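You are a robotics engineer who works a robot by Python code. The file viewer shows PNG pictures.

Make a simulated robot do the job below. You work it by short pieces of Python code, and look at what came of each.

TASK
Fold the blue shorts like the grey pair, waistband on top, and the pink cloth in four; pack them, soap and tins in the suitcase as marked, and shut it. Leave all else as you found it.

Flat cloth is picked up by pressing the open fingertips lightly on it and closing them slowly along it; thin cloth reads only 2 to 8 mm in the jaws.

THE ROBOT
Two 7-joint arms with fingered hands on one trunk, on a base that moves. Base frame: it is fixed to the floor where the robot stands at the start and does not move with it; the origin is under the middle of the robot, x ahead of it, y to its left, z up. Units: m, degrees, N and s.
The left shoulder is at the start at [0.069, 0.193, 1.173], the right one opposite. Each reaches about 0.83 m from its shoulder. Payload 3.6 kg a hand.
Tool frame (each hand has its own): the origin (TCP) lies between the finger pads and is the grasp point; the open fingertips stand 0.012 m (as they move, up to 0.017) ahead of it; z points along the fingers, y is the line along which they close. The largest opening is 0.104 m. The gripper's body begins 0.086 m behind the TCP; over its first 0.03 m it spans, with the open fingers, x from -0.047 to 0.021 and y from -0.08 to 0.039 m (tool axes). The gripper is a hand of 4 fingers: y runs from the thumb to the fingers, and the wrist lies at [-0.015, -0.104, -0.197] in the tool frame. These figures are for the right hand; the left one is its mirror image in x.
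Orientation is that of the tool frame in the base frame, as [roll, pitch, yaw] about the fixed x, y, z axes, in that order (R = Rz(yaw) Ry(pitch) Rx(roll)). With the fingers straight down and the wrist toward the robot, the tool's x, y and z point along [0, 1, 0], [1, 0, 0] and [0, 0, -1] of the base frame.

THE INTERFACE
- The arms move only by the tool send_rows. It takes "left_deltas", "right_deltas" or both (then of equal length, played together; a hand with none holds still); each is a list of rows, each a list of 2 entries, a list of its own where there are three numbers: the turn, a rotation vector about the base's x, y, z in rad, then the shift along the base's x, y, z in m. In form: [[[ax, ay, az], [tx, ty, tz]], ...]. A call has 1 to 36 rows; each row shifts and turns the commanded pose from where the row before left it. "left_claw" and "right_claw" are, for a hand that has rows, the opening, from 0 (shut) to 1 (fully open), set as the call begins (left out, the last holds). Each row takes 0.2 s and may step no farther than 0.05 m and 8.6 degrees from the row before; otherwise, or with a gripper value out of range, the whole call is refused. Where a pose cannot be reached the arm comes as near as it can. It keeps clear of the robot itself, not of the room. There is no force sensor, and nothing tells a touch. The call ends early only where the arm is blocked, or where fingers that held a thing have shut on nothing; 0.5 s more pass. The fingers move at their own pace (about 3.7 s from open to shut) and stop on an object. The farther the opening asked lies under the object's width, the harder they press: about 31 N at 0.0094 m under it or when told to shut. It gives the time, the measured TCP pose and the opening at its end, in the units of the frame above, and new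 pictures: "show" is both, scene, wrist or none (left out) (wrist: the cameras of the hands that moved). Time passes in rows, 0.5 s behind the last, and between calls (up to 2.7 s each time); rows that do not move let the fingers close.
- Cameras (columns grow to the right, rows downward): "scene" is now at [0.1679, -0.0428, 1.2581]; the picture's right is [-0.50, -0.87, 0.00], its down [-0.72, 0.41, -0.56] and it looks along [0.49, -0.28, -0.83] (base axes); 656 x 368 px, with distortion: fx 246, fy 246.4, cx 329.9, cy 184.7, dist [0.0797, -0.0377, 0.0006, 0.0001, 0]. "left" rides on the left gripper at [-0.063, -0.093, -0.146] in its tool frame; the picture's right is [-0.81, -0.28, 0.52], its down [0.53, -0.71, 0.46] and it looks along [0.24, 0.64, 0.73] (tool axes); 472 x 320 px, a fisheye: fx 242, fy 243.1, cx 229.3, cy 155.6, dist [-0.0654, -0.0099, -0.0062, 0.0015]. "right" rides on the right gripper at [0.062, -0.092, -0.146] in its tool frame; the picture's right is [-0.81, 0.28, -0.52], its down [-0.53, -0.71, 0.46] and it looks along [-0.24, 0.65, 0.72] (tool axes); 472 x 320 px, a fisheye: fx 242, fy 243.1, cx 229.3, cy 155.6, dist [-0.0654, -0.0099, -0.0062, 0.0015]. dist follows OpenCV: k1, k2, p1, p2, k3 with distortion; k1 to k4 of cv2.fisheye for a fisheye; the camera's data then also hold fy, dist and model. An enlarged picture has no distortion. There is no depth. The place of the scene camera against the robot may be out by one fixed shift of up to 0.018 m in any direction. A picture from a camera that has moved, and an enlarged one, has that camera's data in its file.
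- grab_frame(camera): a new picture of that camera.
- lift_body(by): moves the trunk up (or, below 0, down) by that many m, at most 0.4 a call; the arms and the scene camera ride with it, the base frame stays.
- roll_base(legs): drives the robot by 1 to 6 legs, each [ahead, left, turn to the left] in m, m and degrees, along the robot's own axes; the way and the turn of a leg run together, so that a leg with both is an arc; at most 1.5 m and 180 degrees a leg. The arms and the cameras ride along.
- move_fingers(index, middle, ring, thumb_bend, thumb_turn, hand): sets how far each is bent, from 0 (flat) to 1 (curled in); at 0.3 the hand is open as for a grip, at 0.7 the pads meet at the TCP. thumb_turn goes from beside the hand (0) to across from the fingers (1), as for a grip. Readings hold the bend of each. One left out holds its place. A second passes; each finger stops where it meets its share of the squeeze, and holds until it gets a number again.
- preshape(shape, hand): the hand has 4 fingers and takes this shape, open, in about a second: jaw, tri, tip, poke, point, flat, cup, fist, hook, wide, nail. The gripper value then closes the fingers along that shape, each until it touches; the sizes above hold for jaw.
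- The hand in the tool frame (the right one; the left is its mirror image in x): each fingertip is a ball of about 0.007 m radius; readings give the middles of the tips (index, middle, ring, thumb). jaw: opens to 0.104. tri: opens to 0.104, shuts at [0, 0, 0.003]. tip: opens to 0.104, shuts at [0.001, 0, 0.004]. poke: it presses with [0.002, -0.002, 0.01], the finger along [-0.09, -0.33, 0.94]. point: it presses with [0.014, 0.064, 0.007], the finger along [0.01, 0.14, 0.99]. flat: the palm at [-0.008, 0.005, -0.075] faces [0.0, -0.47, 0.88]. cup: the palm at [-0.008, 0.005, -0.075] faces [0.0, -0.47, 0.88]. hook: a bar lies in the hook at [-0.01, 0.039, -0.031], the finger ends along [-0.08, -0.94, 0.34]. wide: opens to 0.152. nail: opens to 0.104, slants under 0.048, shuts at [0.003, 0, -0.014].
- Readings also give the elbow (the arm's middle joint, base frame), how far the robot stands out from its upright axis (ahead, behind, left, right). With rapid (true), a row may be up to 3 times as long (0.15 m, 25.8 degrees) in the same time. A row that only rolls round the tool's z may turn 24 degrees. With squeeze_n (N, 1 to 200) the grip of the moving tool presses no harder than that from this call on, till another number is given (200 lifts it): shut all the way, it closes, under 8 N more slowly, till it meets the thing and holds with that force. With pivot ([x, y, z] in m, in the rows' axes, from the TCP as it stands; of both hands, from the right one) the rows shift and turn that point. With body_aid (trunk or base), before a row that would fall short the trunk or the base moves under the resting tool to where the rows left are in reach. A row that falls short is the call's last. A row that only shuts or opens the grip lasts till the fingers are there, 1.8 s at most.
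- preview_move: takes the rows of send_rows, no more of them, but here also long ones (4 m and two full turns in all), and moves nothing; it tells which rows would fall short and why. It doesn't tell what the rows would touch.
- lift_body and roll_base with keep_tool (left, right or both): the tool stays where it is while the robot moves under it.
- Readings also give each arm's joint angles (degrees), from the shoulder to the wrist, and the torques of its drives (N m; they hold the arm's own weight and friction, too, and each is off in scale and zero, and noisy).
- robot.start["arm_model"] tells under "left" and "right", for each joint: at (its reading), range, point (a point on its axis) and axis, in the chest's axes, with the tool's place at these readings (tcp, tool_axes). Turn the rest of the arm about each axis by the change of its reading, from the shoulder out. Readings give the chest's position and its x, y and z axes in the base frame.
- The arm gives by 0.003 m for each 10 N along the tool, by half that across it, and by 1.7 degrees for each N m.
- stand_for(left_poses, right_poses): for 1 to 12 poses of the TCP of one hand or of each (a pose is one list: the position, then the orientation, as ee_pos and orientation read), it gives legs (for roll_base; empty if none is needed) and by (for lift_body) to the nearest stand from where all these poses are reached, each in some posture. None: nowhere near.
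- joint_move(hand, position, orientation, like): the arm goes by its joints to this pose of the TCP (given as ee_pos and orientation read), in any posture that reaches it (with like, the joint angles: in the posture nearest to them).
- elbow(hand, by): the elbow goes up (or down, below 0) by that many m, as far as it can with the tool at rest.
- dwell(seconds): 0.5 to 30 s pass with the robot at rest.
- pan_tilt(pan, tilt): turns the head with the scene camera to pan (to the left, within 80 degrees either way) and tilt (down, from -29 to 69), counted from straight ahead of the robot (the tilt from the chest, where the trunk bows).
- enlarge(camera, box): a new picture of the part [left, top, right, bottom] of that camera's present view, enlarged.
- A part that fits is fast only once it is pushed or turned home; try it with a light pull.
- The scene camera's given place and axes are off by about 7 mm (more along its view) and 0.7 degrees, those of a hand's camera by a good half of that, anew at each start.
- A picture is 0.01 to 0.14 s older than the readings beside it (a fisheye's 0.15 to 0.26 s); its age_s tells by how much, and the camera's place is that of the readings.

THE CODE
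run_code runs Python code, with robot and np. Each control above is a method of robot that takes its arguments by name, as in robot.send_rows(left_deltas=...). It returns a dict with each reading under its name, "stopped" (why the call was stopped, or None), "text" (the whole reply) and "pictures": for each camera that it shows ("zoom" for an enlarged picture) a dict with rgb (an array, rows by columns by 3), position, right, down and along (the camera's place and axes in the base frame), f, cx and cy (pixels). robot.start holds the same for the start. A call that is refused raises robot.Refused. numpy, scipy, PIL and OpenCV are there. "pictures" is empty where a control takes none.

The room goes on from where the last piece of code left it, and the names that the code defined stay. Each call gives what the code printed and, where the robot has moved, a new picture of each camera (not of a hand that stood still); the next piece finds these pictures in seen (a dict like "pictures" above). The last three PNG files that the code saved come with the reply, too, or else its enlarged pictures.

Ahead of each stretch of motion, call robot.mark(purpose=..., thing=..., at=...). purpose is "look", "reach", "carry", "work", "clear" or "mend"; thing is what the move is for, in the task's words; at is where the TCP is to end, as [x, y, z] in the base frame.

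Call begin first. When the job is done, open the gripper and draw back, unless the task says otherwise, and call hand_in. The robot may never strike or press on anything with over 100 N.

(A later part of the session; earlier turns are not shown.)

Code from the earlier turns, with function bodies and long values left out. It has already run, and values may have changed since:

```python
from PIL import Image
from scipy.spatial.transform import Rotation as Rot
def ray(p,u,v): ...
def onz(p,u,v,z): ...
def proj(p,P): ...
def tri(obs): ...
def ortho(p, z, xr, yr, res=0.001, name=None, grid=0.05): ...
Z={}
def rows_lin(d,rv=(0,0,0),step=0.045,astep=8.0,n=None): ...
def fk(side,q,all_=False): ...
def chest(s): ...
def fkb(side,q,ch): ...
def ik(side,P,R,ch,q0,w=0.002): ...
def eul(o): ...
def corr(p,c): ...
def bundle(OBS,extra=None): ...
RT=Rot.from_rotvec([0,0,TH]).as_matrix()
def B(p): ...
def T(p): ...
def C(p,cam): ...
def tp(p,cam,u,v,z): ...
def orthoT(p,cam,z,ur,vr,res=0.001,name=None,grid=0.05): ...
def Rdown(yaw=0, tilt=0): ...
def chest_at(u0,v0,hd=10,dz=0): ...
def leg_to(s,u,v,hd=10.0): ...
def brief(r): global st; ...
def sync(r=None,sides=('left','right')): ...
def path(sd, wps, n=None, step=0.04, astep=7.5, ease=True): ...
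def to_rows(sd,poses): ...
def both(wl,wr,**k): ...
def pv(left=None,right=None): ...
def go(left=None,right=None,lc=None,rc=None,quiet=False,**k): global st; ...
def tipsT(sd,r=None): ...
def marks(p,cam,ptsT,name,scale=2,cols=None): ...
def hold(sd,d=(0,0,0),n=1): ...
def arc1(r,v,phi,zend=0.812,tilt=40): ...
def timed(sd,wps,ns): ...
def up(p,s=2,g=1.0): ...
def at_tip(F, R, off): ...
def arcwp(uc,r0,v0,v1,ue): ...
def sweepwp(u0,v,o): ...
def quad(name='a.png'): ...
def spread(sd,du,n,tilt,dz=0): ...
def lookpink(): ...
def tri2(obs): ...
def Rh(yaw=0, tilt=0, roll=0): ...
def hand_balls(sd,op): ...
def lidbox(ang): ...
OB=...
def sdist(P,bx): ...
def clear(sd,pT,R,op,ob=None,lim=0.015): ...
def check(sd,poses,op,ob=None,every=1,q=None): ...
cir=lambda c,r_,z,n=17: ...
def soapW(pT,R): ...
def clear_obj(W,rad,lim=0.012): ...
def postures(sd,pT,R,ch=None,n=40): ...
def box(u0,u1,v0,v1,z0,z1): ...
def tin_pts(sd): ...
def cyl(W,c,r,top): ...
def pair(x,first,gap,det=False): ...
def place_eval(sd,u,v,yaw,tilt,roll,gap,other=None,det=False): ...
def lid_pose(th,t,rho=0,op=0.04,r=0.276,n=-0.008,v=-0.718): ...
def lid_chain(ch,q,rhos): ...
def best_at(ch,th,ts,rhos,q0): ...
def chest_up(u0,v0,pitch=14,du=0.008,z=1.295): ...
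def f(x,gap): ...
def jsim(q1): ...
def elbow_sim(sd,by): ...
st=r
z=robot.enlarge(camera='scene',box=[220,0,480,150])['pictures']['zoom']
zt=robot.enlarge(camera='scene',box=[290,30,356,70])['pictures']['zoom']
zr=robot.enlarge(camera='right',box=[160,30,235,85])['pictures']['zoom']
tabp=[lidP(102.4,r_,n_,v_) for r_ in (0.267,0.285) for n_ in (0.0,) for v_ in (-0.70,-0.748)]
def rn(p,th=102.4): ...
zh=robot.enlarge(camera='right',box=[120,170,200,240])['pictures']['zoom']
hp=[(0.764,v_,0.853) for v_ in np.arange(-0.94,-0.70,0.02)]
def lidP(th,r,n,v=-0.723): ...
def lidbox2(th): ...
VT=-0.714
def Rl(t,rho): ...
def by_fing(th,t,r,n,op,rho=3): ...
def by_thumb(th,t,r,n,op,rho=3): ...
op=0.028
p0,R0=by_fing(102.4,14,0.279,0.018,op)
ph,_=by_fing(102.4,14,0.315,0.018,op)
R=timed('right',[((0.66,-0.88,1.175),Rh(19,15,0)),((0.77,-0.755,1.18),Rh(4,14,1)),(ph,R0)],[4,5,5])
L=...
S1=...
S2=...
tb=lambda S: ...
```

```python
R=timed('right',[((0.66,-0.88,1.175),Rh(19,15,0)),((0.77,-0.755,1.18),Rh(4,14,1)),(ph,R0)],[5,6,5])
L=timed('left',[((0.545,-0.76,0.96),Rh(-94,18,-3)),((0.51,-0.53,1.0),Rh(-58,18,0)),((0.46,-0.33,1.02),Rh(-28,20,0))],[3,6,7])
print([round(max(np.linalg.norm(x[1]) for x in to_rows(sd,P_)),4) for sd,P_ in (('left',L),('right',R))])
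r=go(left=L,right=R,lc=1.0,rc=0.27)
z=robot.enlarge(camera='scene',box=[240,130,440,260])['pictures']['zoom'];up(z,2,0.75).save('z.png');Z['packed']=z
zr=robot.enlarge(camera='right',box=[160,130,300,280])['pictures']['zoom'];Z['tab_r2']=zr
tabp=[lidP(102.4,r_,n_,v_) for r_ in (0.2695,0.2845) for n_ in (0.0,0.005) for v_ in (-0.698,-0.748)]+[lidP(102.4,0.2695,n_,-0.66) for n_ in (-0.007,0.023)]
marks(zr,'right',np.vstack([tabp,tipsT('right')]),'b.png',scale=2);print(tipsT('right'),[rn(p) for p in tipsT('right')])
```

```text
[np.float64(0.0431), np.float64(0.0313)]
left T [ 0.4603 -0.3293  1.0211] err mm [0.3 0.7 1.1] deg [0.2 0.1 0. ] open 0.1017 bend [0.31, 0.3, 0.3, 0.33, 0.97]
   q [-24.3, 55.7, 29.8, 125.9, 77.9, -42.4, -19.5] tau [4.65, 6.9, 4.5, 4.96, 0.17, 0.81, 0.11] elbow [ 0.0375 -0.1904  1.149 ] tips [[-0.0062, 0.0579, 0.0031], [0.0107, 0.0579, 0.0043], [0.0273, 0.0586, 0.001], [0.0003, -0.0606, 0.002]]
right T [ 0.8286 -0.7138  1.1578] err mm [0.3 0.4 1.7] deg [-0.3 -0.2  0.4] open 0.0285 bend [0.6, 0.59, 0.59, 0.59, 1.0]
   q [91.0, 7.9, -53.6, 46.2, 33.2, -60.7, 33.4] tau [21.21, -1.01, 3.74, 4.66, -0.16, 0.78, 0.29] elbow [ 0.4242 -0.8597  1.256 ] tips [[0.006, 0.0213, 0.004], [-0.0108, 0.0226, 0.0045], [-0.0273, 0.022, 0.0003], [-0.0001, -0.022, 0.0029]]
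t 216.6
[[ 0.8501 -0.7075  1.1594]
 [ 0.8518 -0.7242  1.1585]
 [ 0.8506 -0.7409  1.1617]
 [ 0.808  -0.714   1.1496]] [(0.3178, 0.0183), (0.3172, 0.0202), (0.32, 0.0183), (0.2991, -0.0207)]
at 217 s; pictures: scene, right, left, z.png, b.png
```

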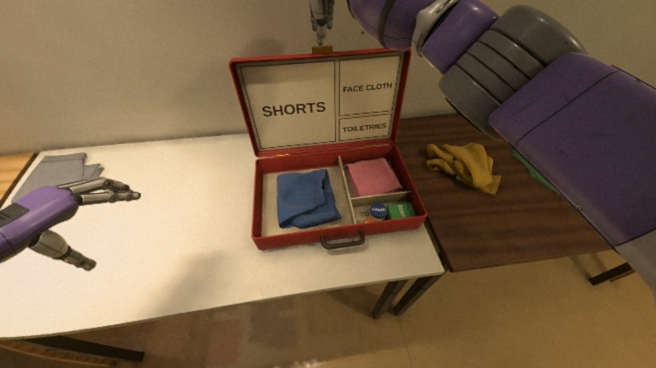

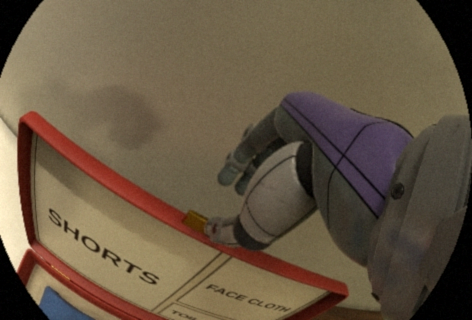

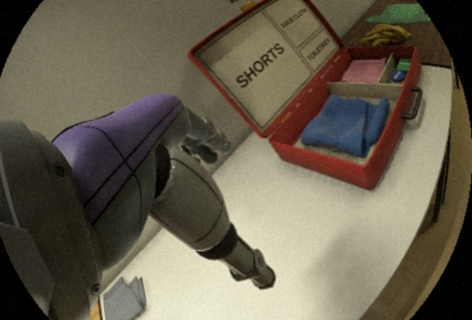

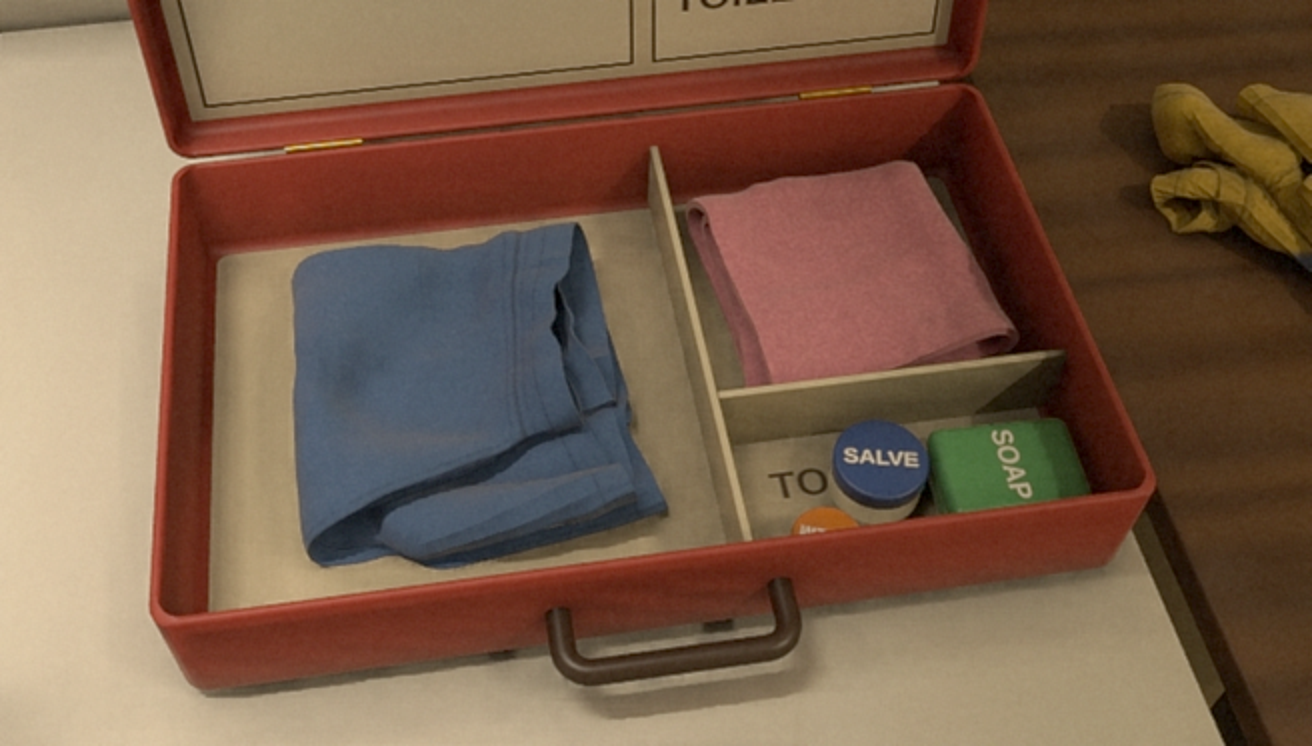

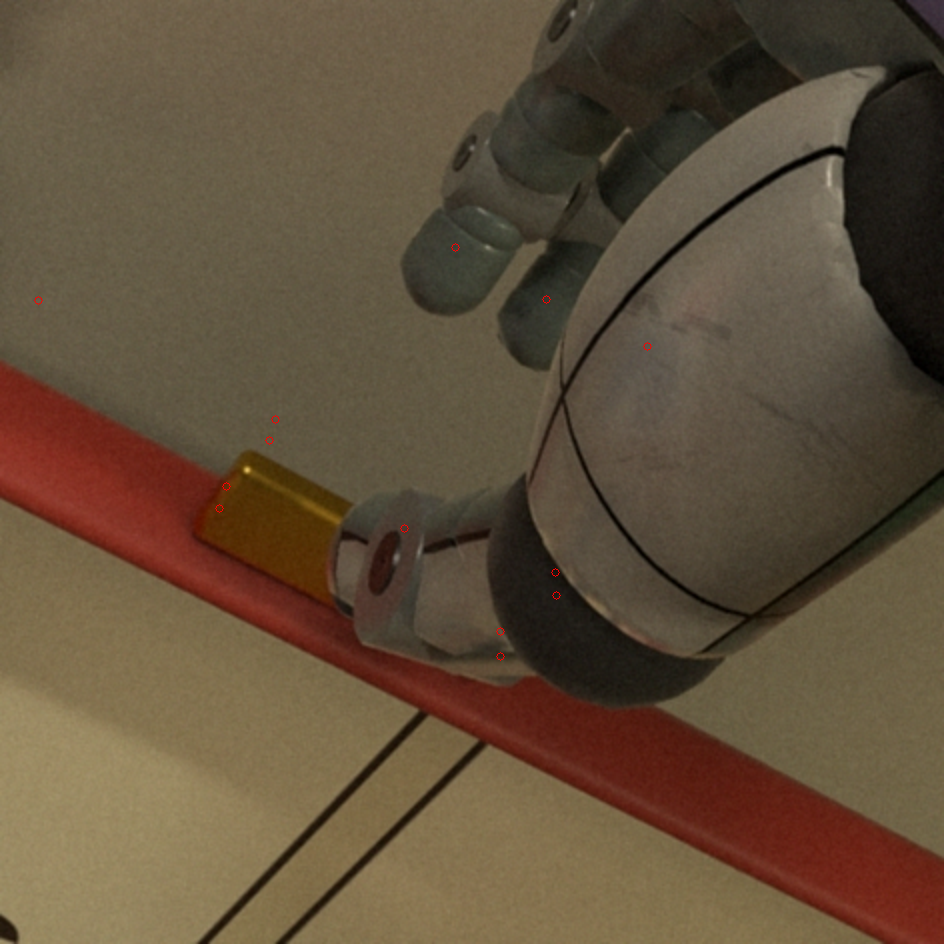

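```python
robot.mark(purpose='work',thing='suitcase lid',at=[float(x) for x in B([0.495,-0.714,0.87])])
op=0.0285
S1=[by_fing(102.4,14,0.300,0.018,op),by_fing(102.4,14,0.285,0.018,op),by_fing(102.4,14,0.2782,0.0165,op)]+[by_fing(th,t,0.2785,0.012,op) for th,t in ((101.5,14),(98.5,13),(95,12),(91,11.5),(87,11.5),(83.5,12),(80.5,14),(77.5,16.5),(74.5,19),(72,21),(71,22))]
R=tb(S1);pv(right=R)
r=go(right=R)
def ang(p): return round(float(np.degrees(np.arctan2(p[2]-0.8535,0.7645-p[0]))),1),round(float(np.hypot(p[2]-0.8535,0.7645-p[0])),4)
print([ang(p) for p in tipsT('right')])
zr=robot.enlarge(camera='right',box=[160,130,300,280])['pictures']['zoom'];up(zr,2,0.8).save('b.png')
zl=robot.grab_frame(camera='left')['pictures']['left']
marks(zl,'left',[lidP(th,0.2695,-0.005,-0.502) for th in range(60,82,2)],'a.png',scale=2)
```

```text
every row is in reach
right fingertips at the last pose, as now bent (base frame): [[0.797, -0.578, 1.122], [0.801, -0.594, 1.122], [0.803, -0.61, 1.125], [0.759, -0.591, 1.107]]
right T [ 0.6636 -0.7143  1.1181] err mm [-0.3 -0.1  1.6] deg [ 0.1 -0.1 -0. ] open 0.0289 bend [0.59, 0.59, 0.59, 0.59, 1.0]
   q [70.5, 31.0, -57.7, 109.8, 17.0, -81.0, 61.5] tau [16.31, 0.02, 6.1, 3.67, -0.46, 0.51, 0.15] elbow [ 0.3633 -0.98    1.164 ] tips [[0.006, 0.0213, 0.004], [-0.0108, 0.0226, 0.0045], [-0.0271, 0.0221, 0.0009], [-0.0001, -0.022, 0.0029]]
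t 219.7
[(73.5, 0.2808), (73.8, 0.2795), (73.6, 0.2821), (64.7, 0.2807)]
at 220 s; pictures: scene, right, b.png, a.png
```

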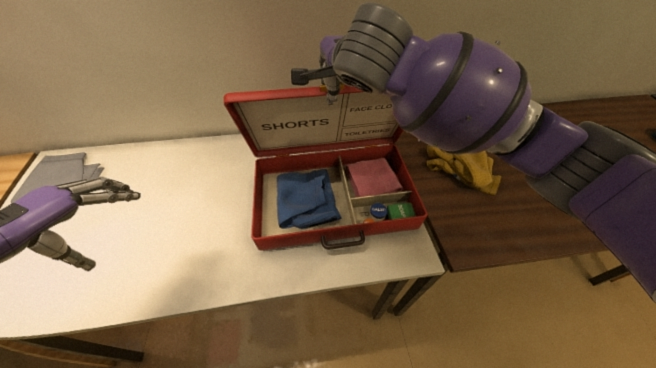

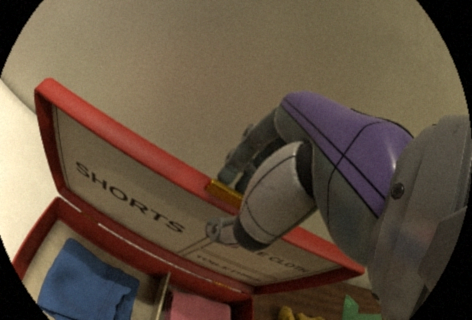

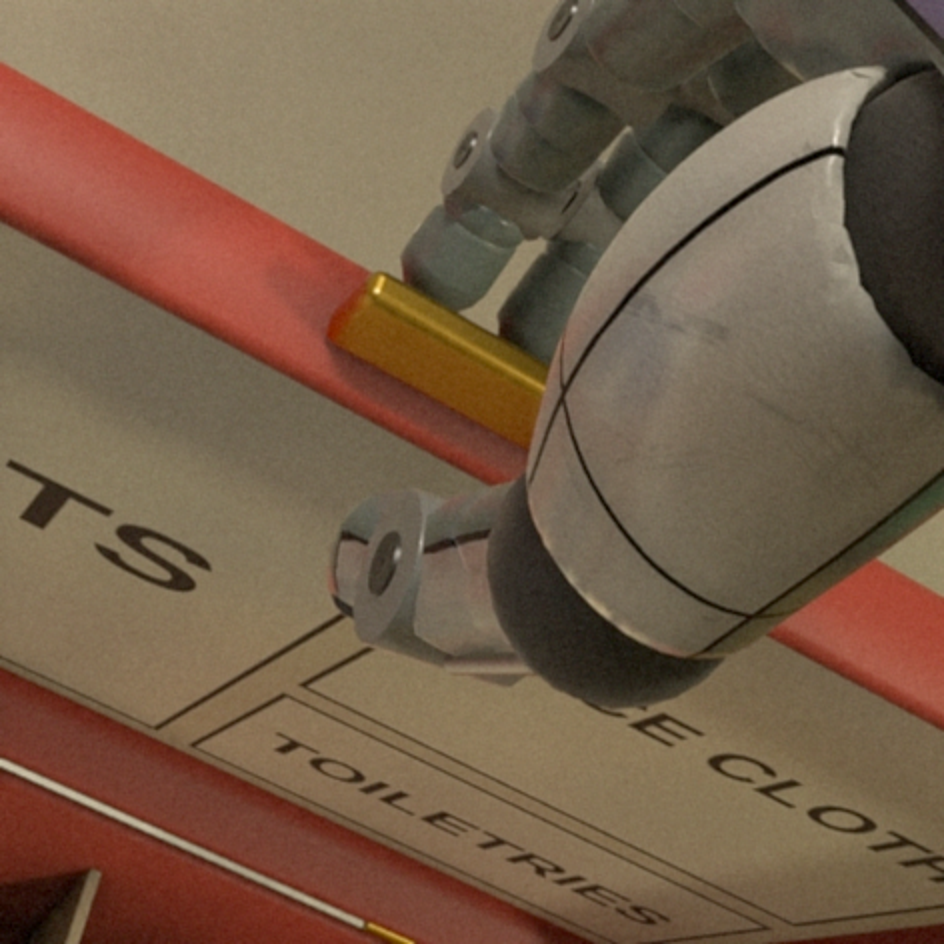

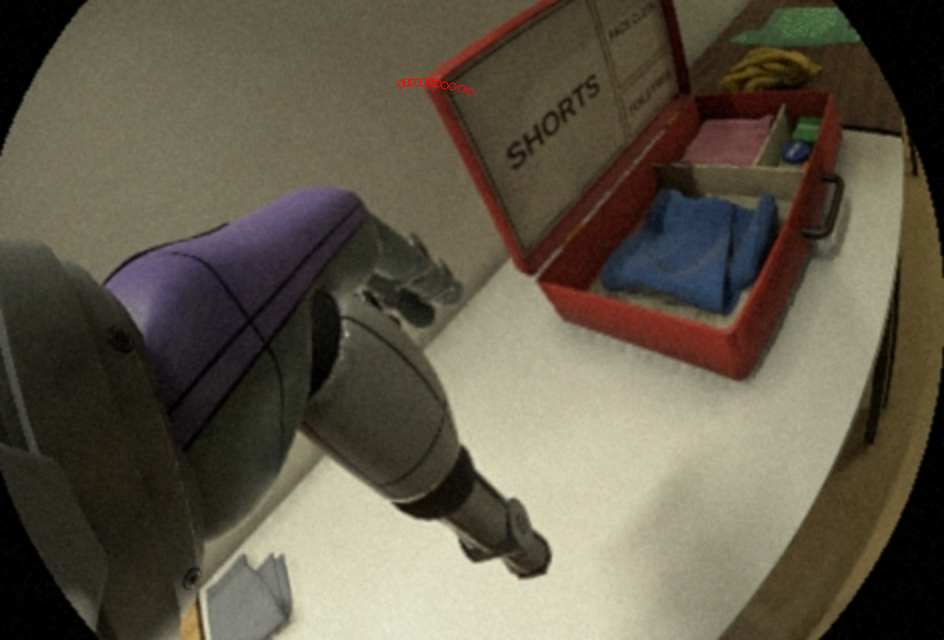

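```python
Z['tab_r3']=zr
pp=[lidP(71,0.2695,n_,-0.698) for n_ in np.arange(-0.01,0.031,0.005)]+[lidP(71,r_,0,-0.698) for r_ in (0.277,0.2845)]
marks(zr,'right',np.vstack([pp,tipsT('right')]),'b.png',scale=2,cols=[(0,0,255)]*2+[(0,255,0)]+[(0,0,255)]*6+[(0,255,0)]*2+[(255,255,0)]*4)
z2=robot.enlarge(camera='left',box=[190,20,290,150])['pictures']['zoom']
pp=[lidP(71,r_,n_,-0.502) for r_ in (0.05,0.15,0.25) for n_ in np.arange(-0.01,0.031,0.005)]
marks(z2,'left',pp,'a.png',scale=2,cols=([(0,0,255)]*2+[(0,255,0)]+[(0,0,255)]*6)*3)
```

```text
at 220 s; pictures: b.png, a.png
```

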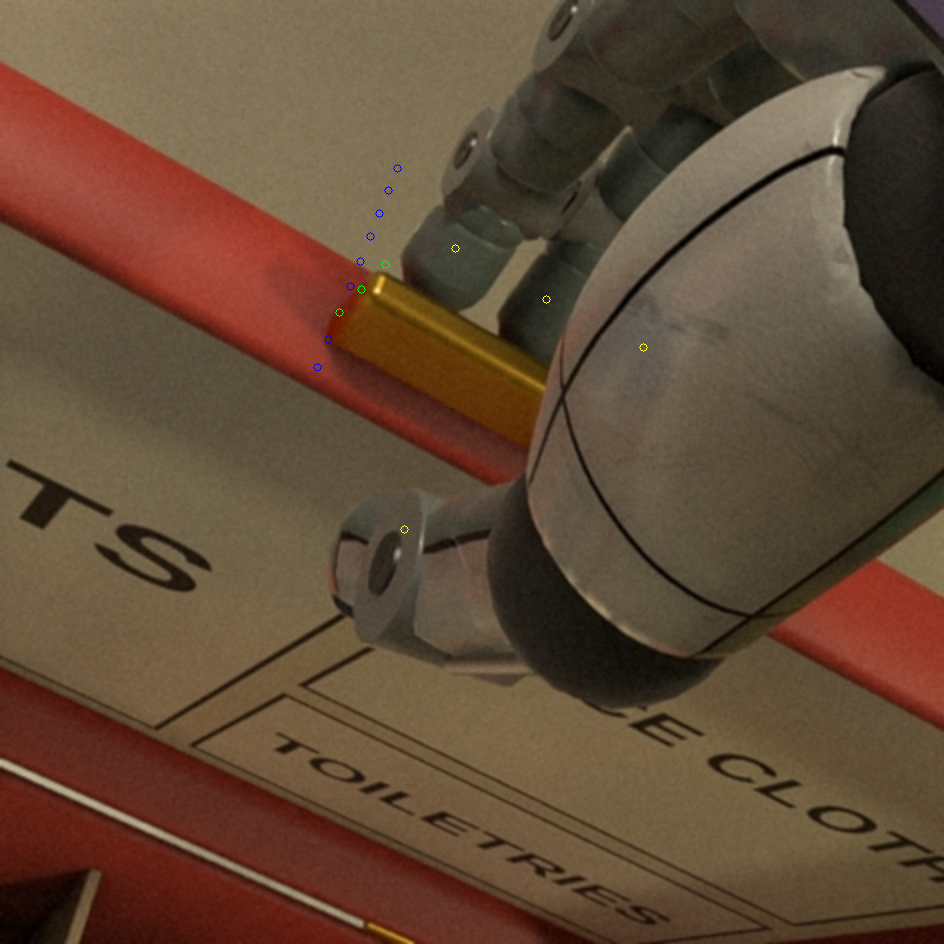

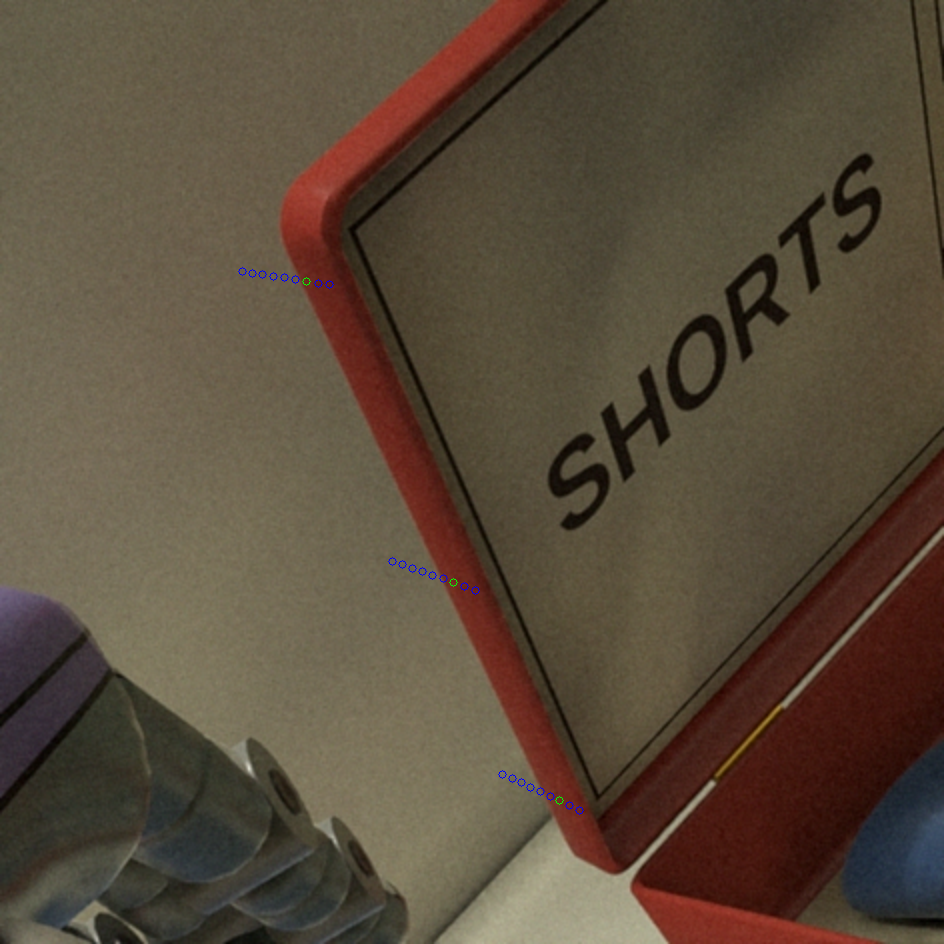

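```python
def lidbox2(th):
    a=np.radians(th);er=np.array([-np.cos(a),0,np.sin(a)]);en=np.array([np.sin(a),0,np.cos(a)]);A=np.array([er,[0,1,0],en])
    return {'lid':(lidP(th,0.135,0.005,-0.721),np.array([0.135,0.219,0.011]),A.T),'tab':(lidP(th,0.277,0.0022),np.array([0.0075,0.025,0.0022]),A.T)}
op=0.029;S2=[];ths=[]
for th,t,rf,nf,rho in ((71,18,0.279,0.021,3),(71,14,0.272,0.029,3),(71,11,0.262,0.028,3)): S2.append(by_fing(th,t,rf,nf,op,rho));ths.append(th)
for th,t,rho in ((68,13,3),(62.5,16,5),(56,19,7),(49.5,22,9),(43,25.5,11),(36.5,29.5,12),(30,34,12),(23.5,38.5,12),(17.5,42.5,12),(12,46,12),(7.5,49,12),(4.3,51,12),(2.4,52,12),(1.2,52.5,12)):
    m=np.radians(t-90+th);rt=0.2755 if th>10 else (0.279 if th>6 else 0.281)
    S2.append(by_fing(th,t,min(0.262,rt+0.0445*np.sin(m)),0.023,op,rho));ths.append(th)
for th,(p,r_) in zip(ths,S2):
    ob=lidbox2(th);ob.update({k:OB[k] for k in ('front','handle','table')});print(th,np.round(p,3),clear('right',p,r_,op,ob=ob,lim=0.008))
R=tb(S2);pv(right=R);print(max(np.linalg.norm(x[1]) for x in to_rows('right',R)),np.degrees(max(np.linalg.norm(x[0]) for x in to_rows('right',R))))
```

```text
71 [ 0.672 -0.714  1.121] {'lid': (0.0023, 7)}
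71 [ 0.682 -0.714  1.119] {'lid': (0.0023, 21), 'tab': (0.0057, 21)}
71 [ 0.684 -0.714  1.11 ] {'lid': (0.0004, 21), 'tab': (0.0065, 21)}
68 [ 0.666 -0.714  1.104] {'lid': (-0.0006, 7)}
62.5 [ 0.642 -0.714  1.094] {'lid': (-0.0007, 7)}
56 [ 0.615 -0.714  1.08 ] {'lid': (-0.0008, 7)}
49.5 [ 0.591 -0.715  1.063] {'lid': (-0.001, 7)}
43 [ 0.57  -0.715  1.041] {'lid': (-0.0013, 7)}
36.5 [ 0.551 -0.715  1.018] {'lid': (-0.0014, 7), 'tab': (0.0079, 21)}
30 [ 0.534 -0.715  0.993] {'lid': (-0.0015, 7), 'tab': (0.0072, 21)}
23.5 [ 0.521 -0.715  0.966] {'lid': (-0.0016, 7), 'tab': (0.0065, 21)}
17.5 [ 0.511 -0.715  0.94 ] {'lid': (-0.0016, 7), 'tab': (0.0054, 22)}
12 [ 0.505 -0.715  0.916] {'lid': (-0.0017, 7), 'tab': (0.0043, 22)}
7.5 [ 0.498 -0.715  0.896] {'lid': (-0.0018, 7), 'tab': (0.0041, 22)}
4.3 [ 0.495 -0.715  0.881] {'lid': (-0.0018, 7), 'tab': (0.0038, 21), 'front': (0.0071, 21)}
2.4 [ 0.494 -0.715  0.873] {'lid': (-0.0018, 7), 'tab': (0.0034, 21), 'front': (0.0037, 21)}
1.2 [ 0.494 -0.715  0.867] {'lid': (-0.0019, 7), 'tab': (0.0031, 21), 'front': (0.0036, 21)}
every row is in reach
right fingertips at the last pose, as now bent (base frame): [[0.624, -0.608, 0.884], [0.63, -0.624, 0.882], [0.633, -0.64, 0.882], [0.6, -0.619, 0.849]]
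0.030215731833981622 4.500000000000001
at 220 s; pictures: scene
```

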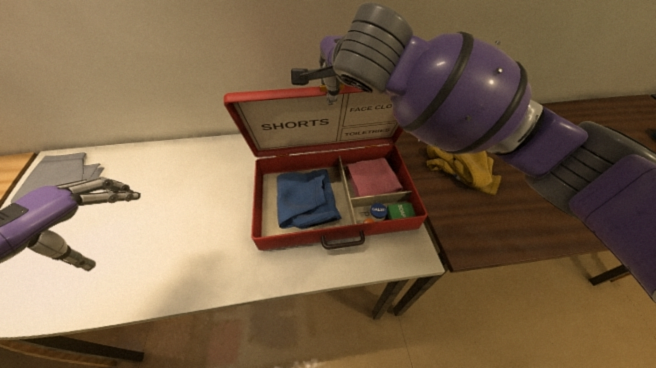

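```python
S2[2]=by_fing(70.5,11.5,0.262,0.0265,op,3)
R=tb(S2);r=go(right=R)
print([ang(p) for p in tipsT('right')]);print(tipsT('right'))
zr=robot.enlarge(camera='right',box=[120,100,330,300])['pictures']['zoom'];up(zr,2,0.8).save('b.png')
zl=robot.enlarge(camera='left',box=[250,30,450,210])['pictures']['zoom'];up(zl,2,0.8).save('a.png')
z=robot.enlarge(camera='scene',box=[240,130,440,260])['pictures']['zoom'];up(z,2,0.75).save('z.png')
```

```text
right T [ 0.4939 -0.714   0.8681] err mm [-0.3  0.8  0.9] deg [-0.2 -0.1  0.2] open 0.0292 bend [0.59, 0.59, 0.59, 0.59, 1.0]
   q [21.7, 36.4, -72.9, 99.3, -82.1, -60.2, 122.6] tau [6.96, 1.73, 2.57, 6.77, -0.64, -0.41, 0.18] elbow [ 0.1713 -1.004   1.033 ] tips [[0.006, 0.0213, 0.004], [-0.0108, 0.0226, 0.0045], [-0.0271, 0.0221, 0.0009], [-0.0001, -0.022, 0.0029]]
t 223.4
[(6.7, 0.2573), (6.5, 0.2532), (6.4, 0.2535), (-0.9, 0.2817)]
[[ 0.5089 -0.7072  0.8834]
 [ 0.513  -0.7235  0.882 ]
 [ 0.5126 -0.7402  0.8818]
 [ 0.4828 -0.7136  0.8489]]
at 223 s; pictures: scene, right, b.png, a.png, z.png
```

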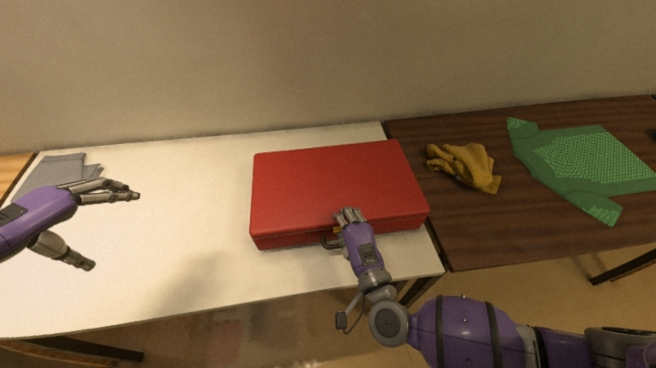

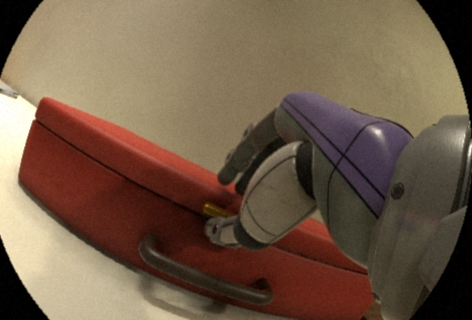

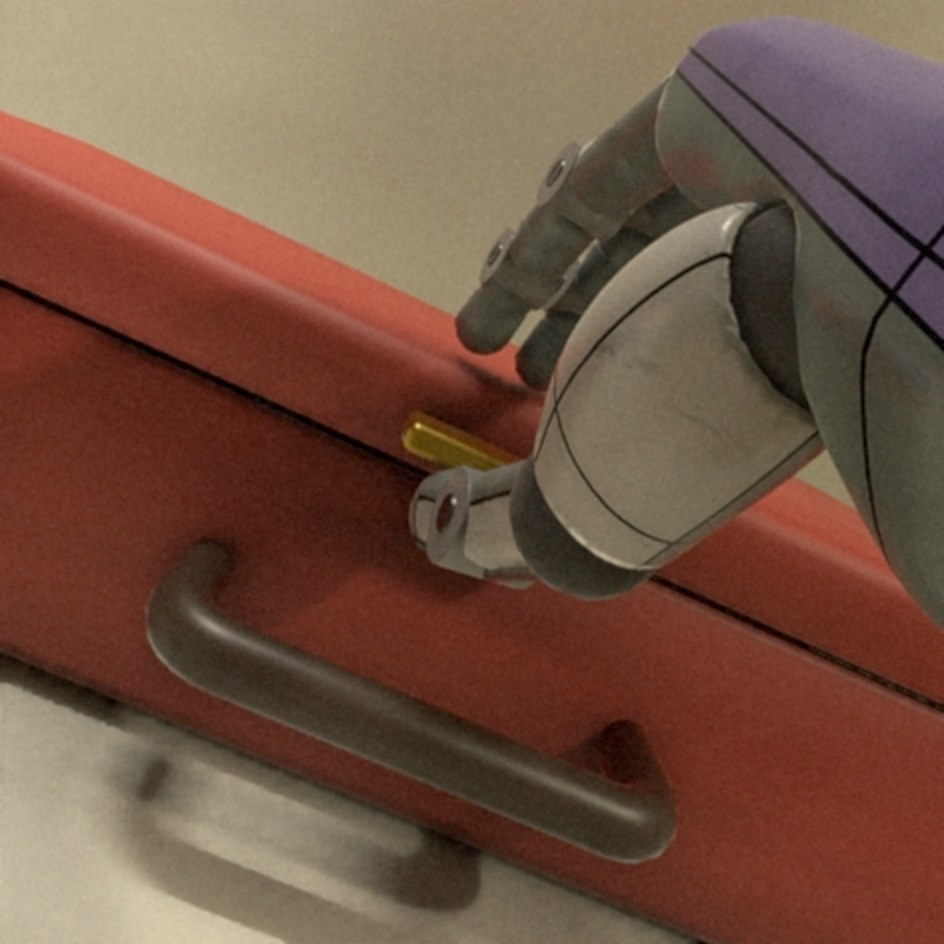

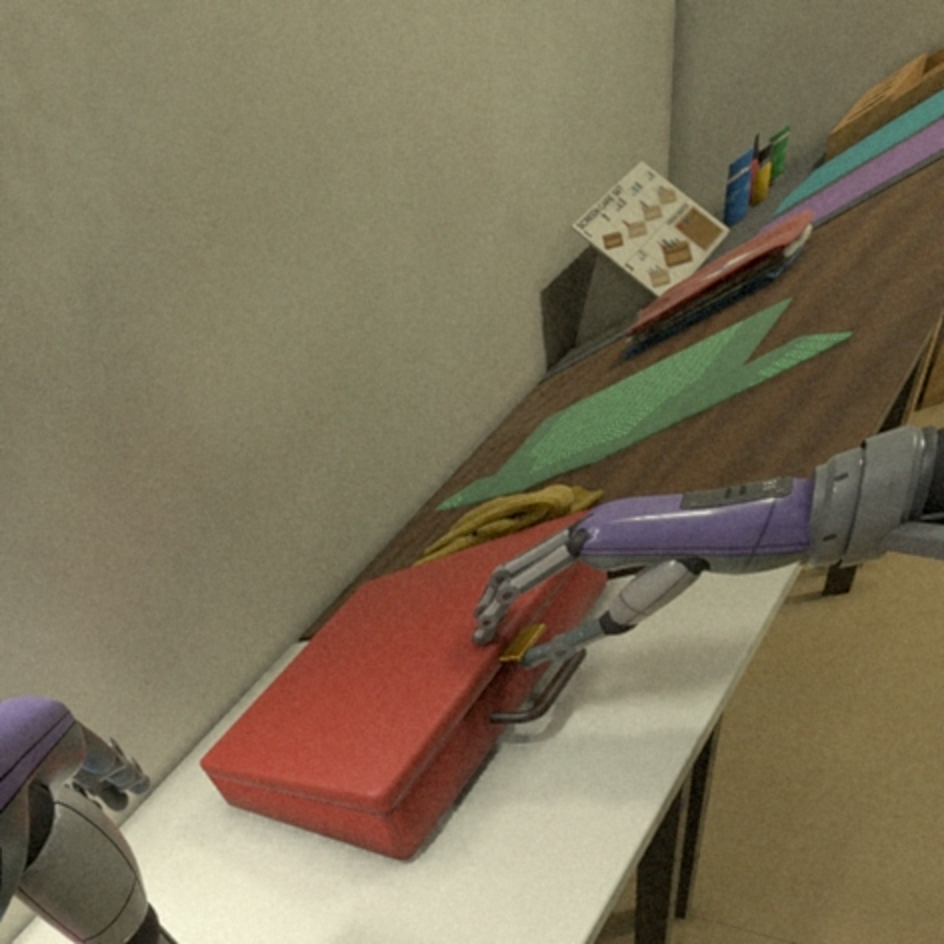

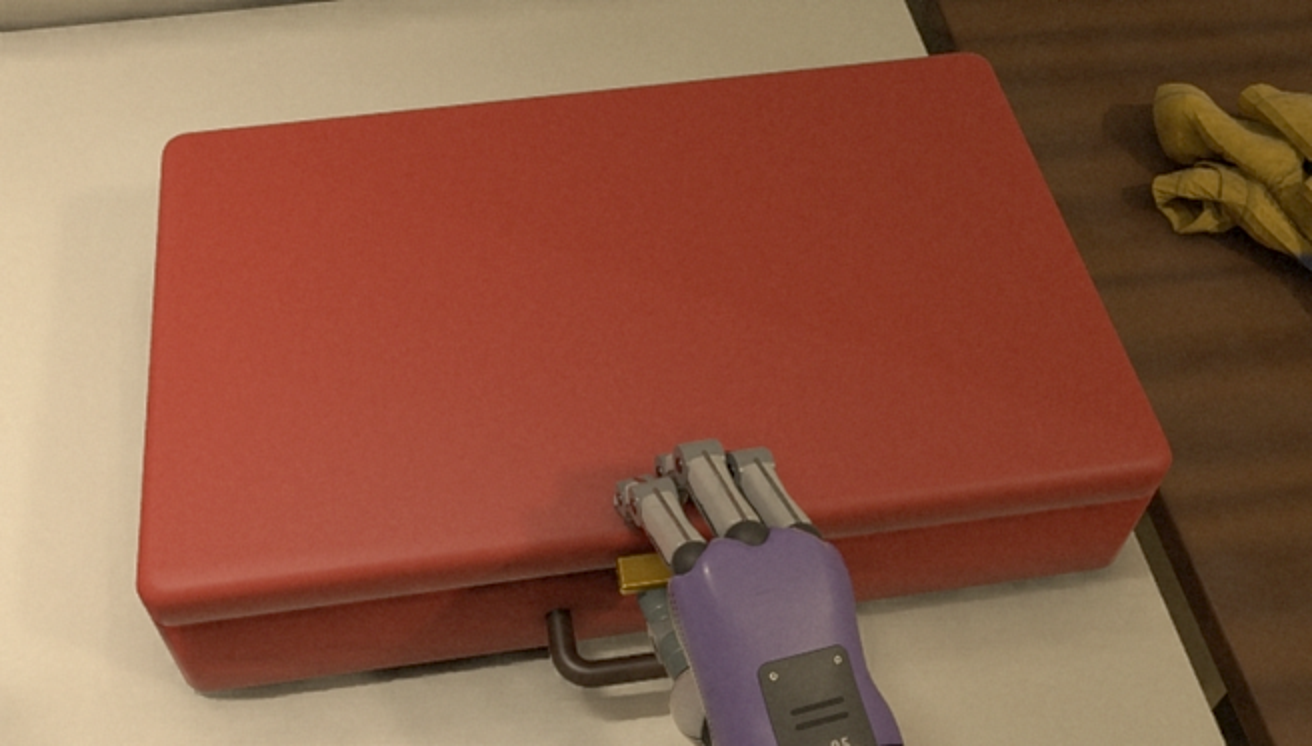

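```python
s0=robot.enlarge(camera='right',box=[110,150,210,250])['pictures']['zoom']
tau0=np.array(st['right_joint torques'])
p,R_=by_fing(1.2,50,0.254,0.0185,op,12)
R=timed('right',[(p,R_)],[3]);print([np.round(T(x[0]),4) for x in R])
ob={k:OB[k] for k in ('front','handle')};print(clear('right',p,R_,op,ob=ob,lim=0.01))
r=go(right=R);print(tipsT('right'),np.array(st['right_joint torques'])-tau0)
s1=robot.enlarge(camera='right',box=[110,150,210,250])['pictures']['zoom']
Image.fromarray(np.hstack([np.array(up(s0,1,0.7)),np.array(up(s1,1,0.7))])).resize((1416,708)).save('a.png')
```

```text
[array([ 0.4942, -0.7148,  0.8659]), array([ 0.4941, -0.7148,  0.8646]), array([ 0.4941, -0.7148,  0.8634])]
{'front': (0.0044, 21), 'handle': (0.0073, 23)}
right T [ 0.4931 -0.714   0.8669] err mm [-1.   0.9  3.5] deg [-0.4 -0.6  0.2] open 0.0303 bend [0.6, 0.57, 0.58, 0.58, 1.0]
   q [22.5, 37.0, -73.6, 100.8, -78.7, -60.1, 120.5] tau [5.08, 2.3, 1.26, 4.01, 0.39, 0.22, 0.21] elbow [ 0.1739 -1.0065  1.035 ] tips [[0.006, 0.0197, 0.0044], [-0.0111, 0.0244, 0.0043], [-0.0265, 0.0232, -0.0002], [0.0, -0.0216, 0.0011]]
t 224.5
[[ 0.5079 -0.7071  0.8801]
 [ 0.5137 -0.7238  0.8817]
 [ 0.512  -0.7398  0.8816]
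 [ 0.4802 -0.7139  0.8495]] [-1.88  0.57 -1.31 -2.76  1.03  0.63  0.03]
at 224 s; pictures: scene, a.png
```

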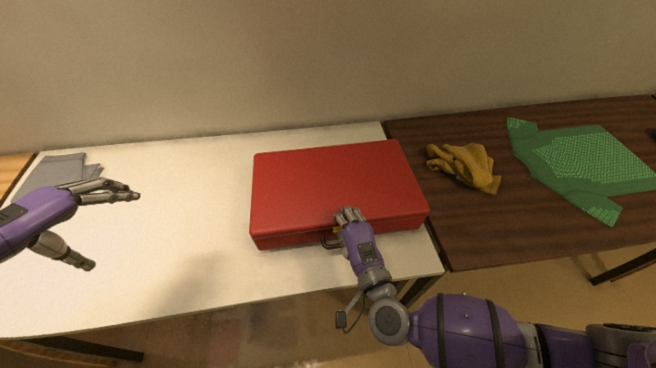

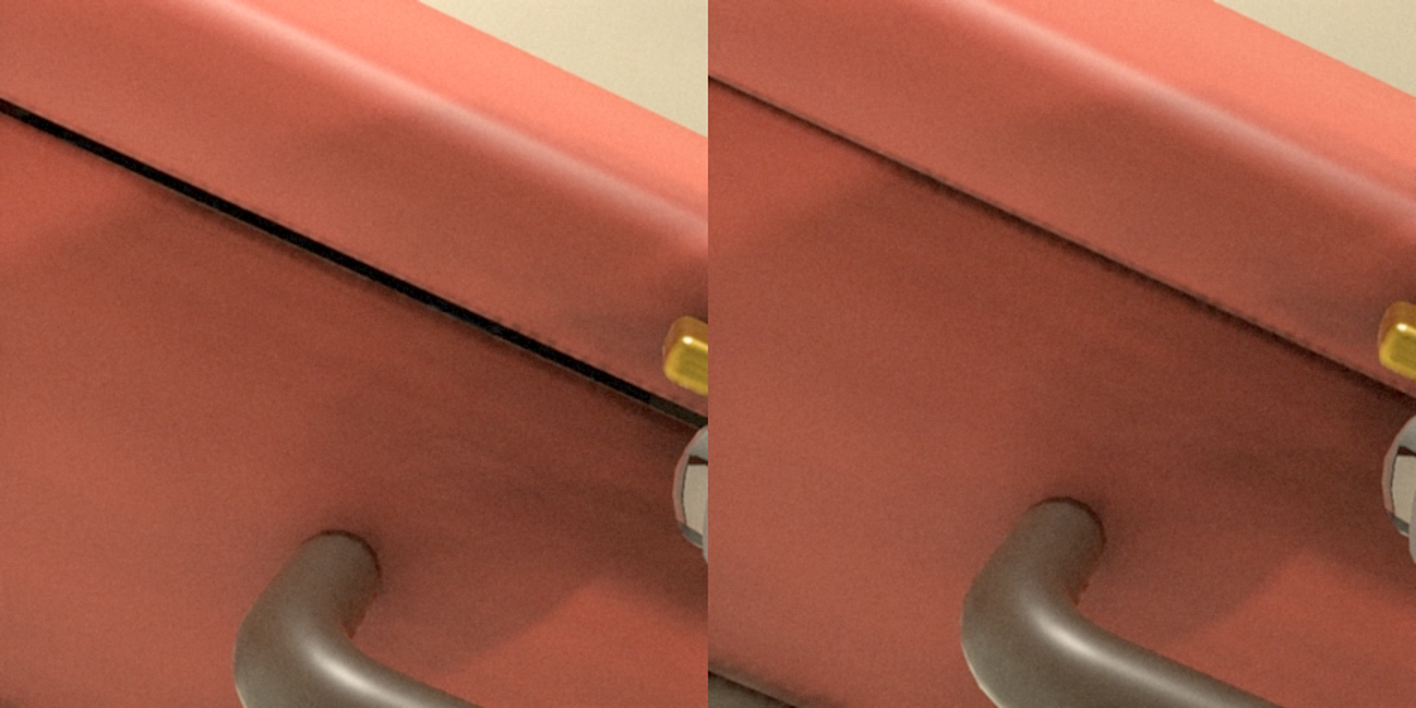

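```python
robot.mark(purpose='clear',thing='suitcase lid',at=[float(x) for x in B([0.42,-0.93,1.02])])
pa,Ra=by_thumb(1.2,56,0.285,-0.0115,op,12);pb,Rb_=by_thumb(1.2,56,0.297,-0.008,op,12)
R=timed('right',[(pa,Ra),(pb,Ra),((0.462,-0.722,0.905),Rl(52,12))],[1,1,3])
ob=lidbox2(1.2);ob.update({k:OB[k] for k in ('front','handle')})
for p,r_ in R: print(np.round(T(p),4),clear('right',T(p),r_,op,ob=ob,lim=0.008))
pv(right=R);r=go(right=R)
s2=robot.enlarge(camera='right',box=[90,170,250,320])['pictures']['zoom'];up(s2,2,0.7).save('a.png')
```

```text
[ 0.4895 -0.7146  0.8683] {'lid': (0.0002, 7), 'tab': (0.0027, 21), 'front': (0.0071, 21)}
[ 0.4775 -0.7146  0.872 ] {'lid': (0.0037, 7), 'tab': (0.0059, 21)}
[ 0.4701 -0.7156  0.8792] {}
[ 0.4644 -0.7182  0.8903] {}
[ 0.462 -0.722  0.905] {}
every row is in reach
right fingertips at the last pose, as now bent (base frame): [[0.593, -0.621, 0.921], [0.601, -0.637, 0.922], [0.603, -0.653, 0.921], [0.569, -0.632, 0.889]]
right T [ 0.4617 -0.7213  0.9065] err mm [-0.3  0.7  1.5] deg [-0.3 -0.1  0.1] open 0.027 bend [0.59, 0.59, 0.59, 0.61, 1.0]
   q [18.5, 42.1, -72.9, 112.3, -79.3, -63.0, 114.9] tau [5.05, 2.22, 2.05, 5.9, -0.75, -0.33, 0.29] elbow [ 0.1536 -1.0293  1.048 ] tips [[0.0063, 0.0212, 0.0036], [-0.0114, 0.0212, 0.0045], [-0.027, 0.0224, -0.0001], [0.0, -0.0224, 0.0024]]
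t 225.9
at 226 s; pictures: scene, right, a.png
```

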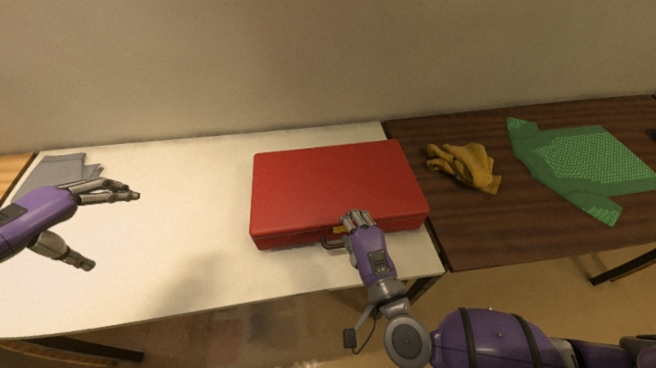

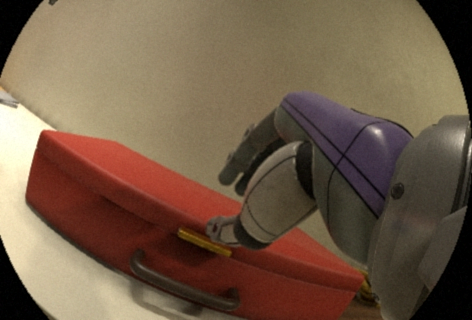

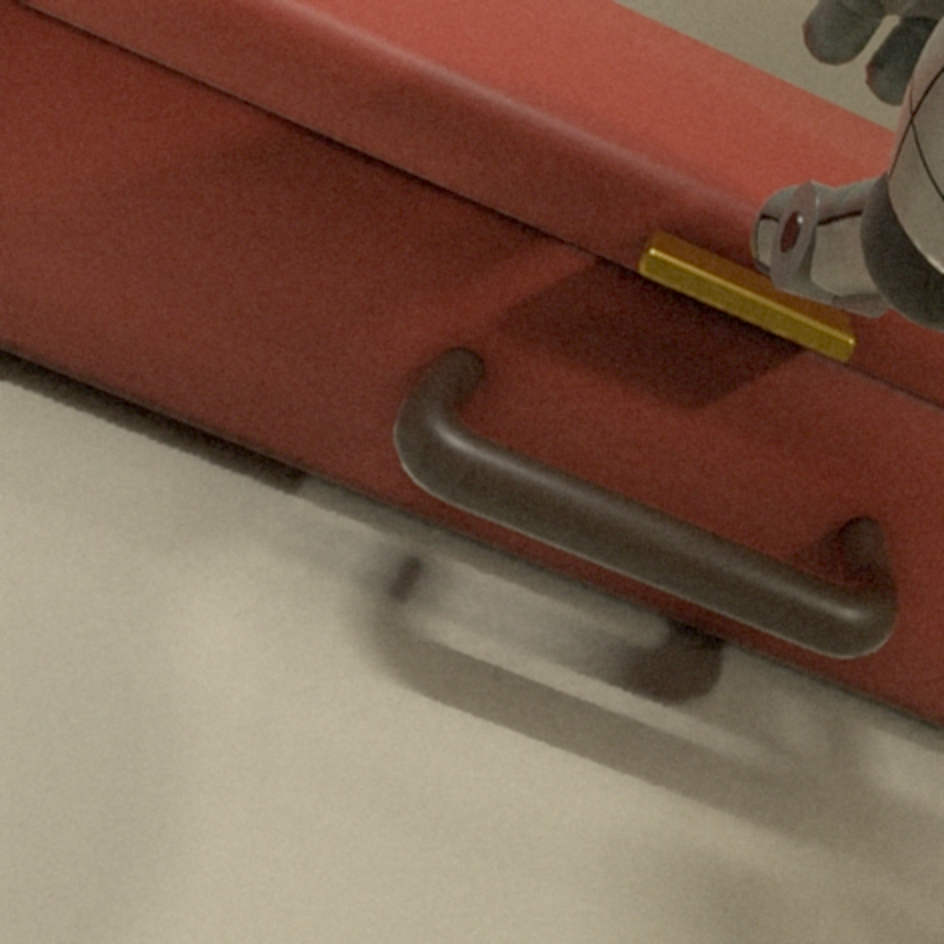

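```python
R=timed('right',[((0.445,-0.78,0.96),Rh(16,46,4)),((0.42,-0.93,1.02),Rh(26,30,0))],[4,8])
t=pv(right=R)
if t['text'].startswith('every'):
    r=go(right=R,rc=1.0)
    z=robot.enlarge(camera='scene',box=[230,110,450,270])['pictures']['zoom'];up(z,2,0.8).save('z.png')
    g=robot.grab_frame(camera='scene')['pictures']['scene']
    a=orthoT(g,'scene',0.785,(0.35,1.0),(-1.0,0.27),0.001,'o1.png',0.1)
    zg=robot.enlarge(camera='scene',box=[0,130,130,220])['pictures']['zoom'];up(zg,1,0.8).save('g.png')
```

```text
every row is in reach
right fingertips at the last pose, as now bent (base frame): [[0.588, -0.826, 1.028], [0.598, -0.839, 1.029], [0.606, -0.853, 1.033], [0.561, -0.853, 1.008]]
right T [ 0.4199 -0.9299  1.0212] err mm [-0.1  0.1  1.2] deg [-0.1 -0.5  0.2] open 0.0973 bend [0.3, 0.3, 0.3, 0.35, 0.97]
   q [25.7, 106.5, -67.0, 135.8, -77.8, -29.8, 149.1] tau [4.06, 9.54, 3.34, 2.16, 0.05, -0.81, 0.21] elbow [ 0.1124 -1.148   1.359 ] tips [[0.006, 0.0581, 0.0028], [-0.0111, 0.0594, 0.0034], [-0.0264, 0.0597, -0.0006], [0.0004, -0.0595, 0.0007]]
t 228.8
at 230 s; pictures: scene, right, z.png, o1.png, g.png
```

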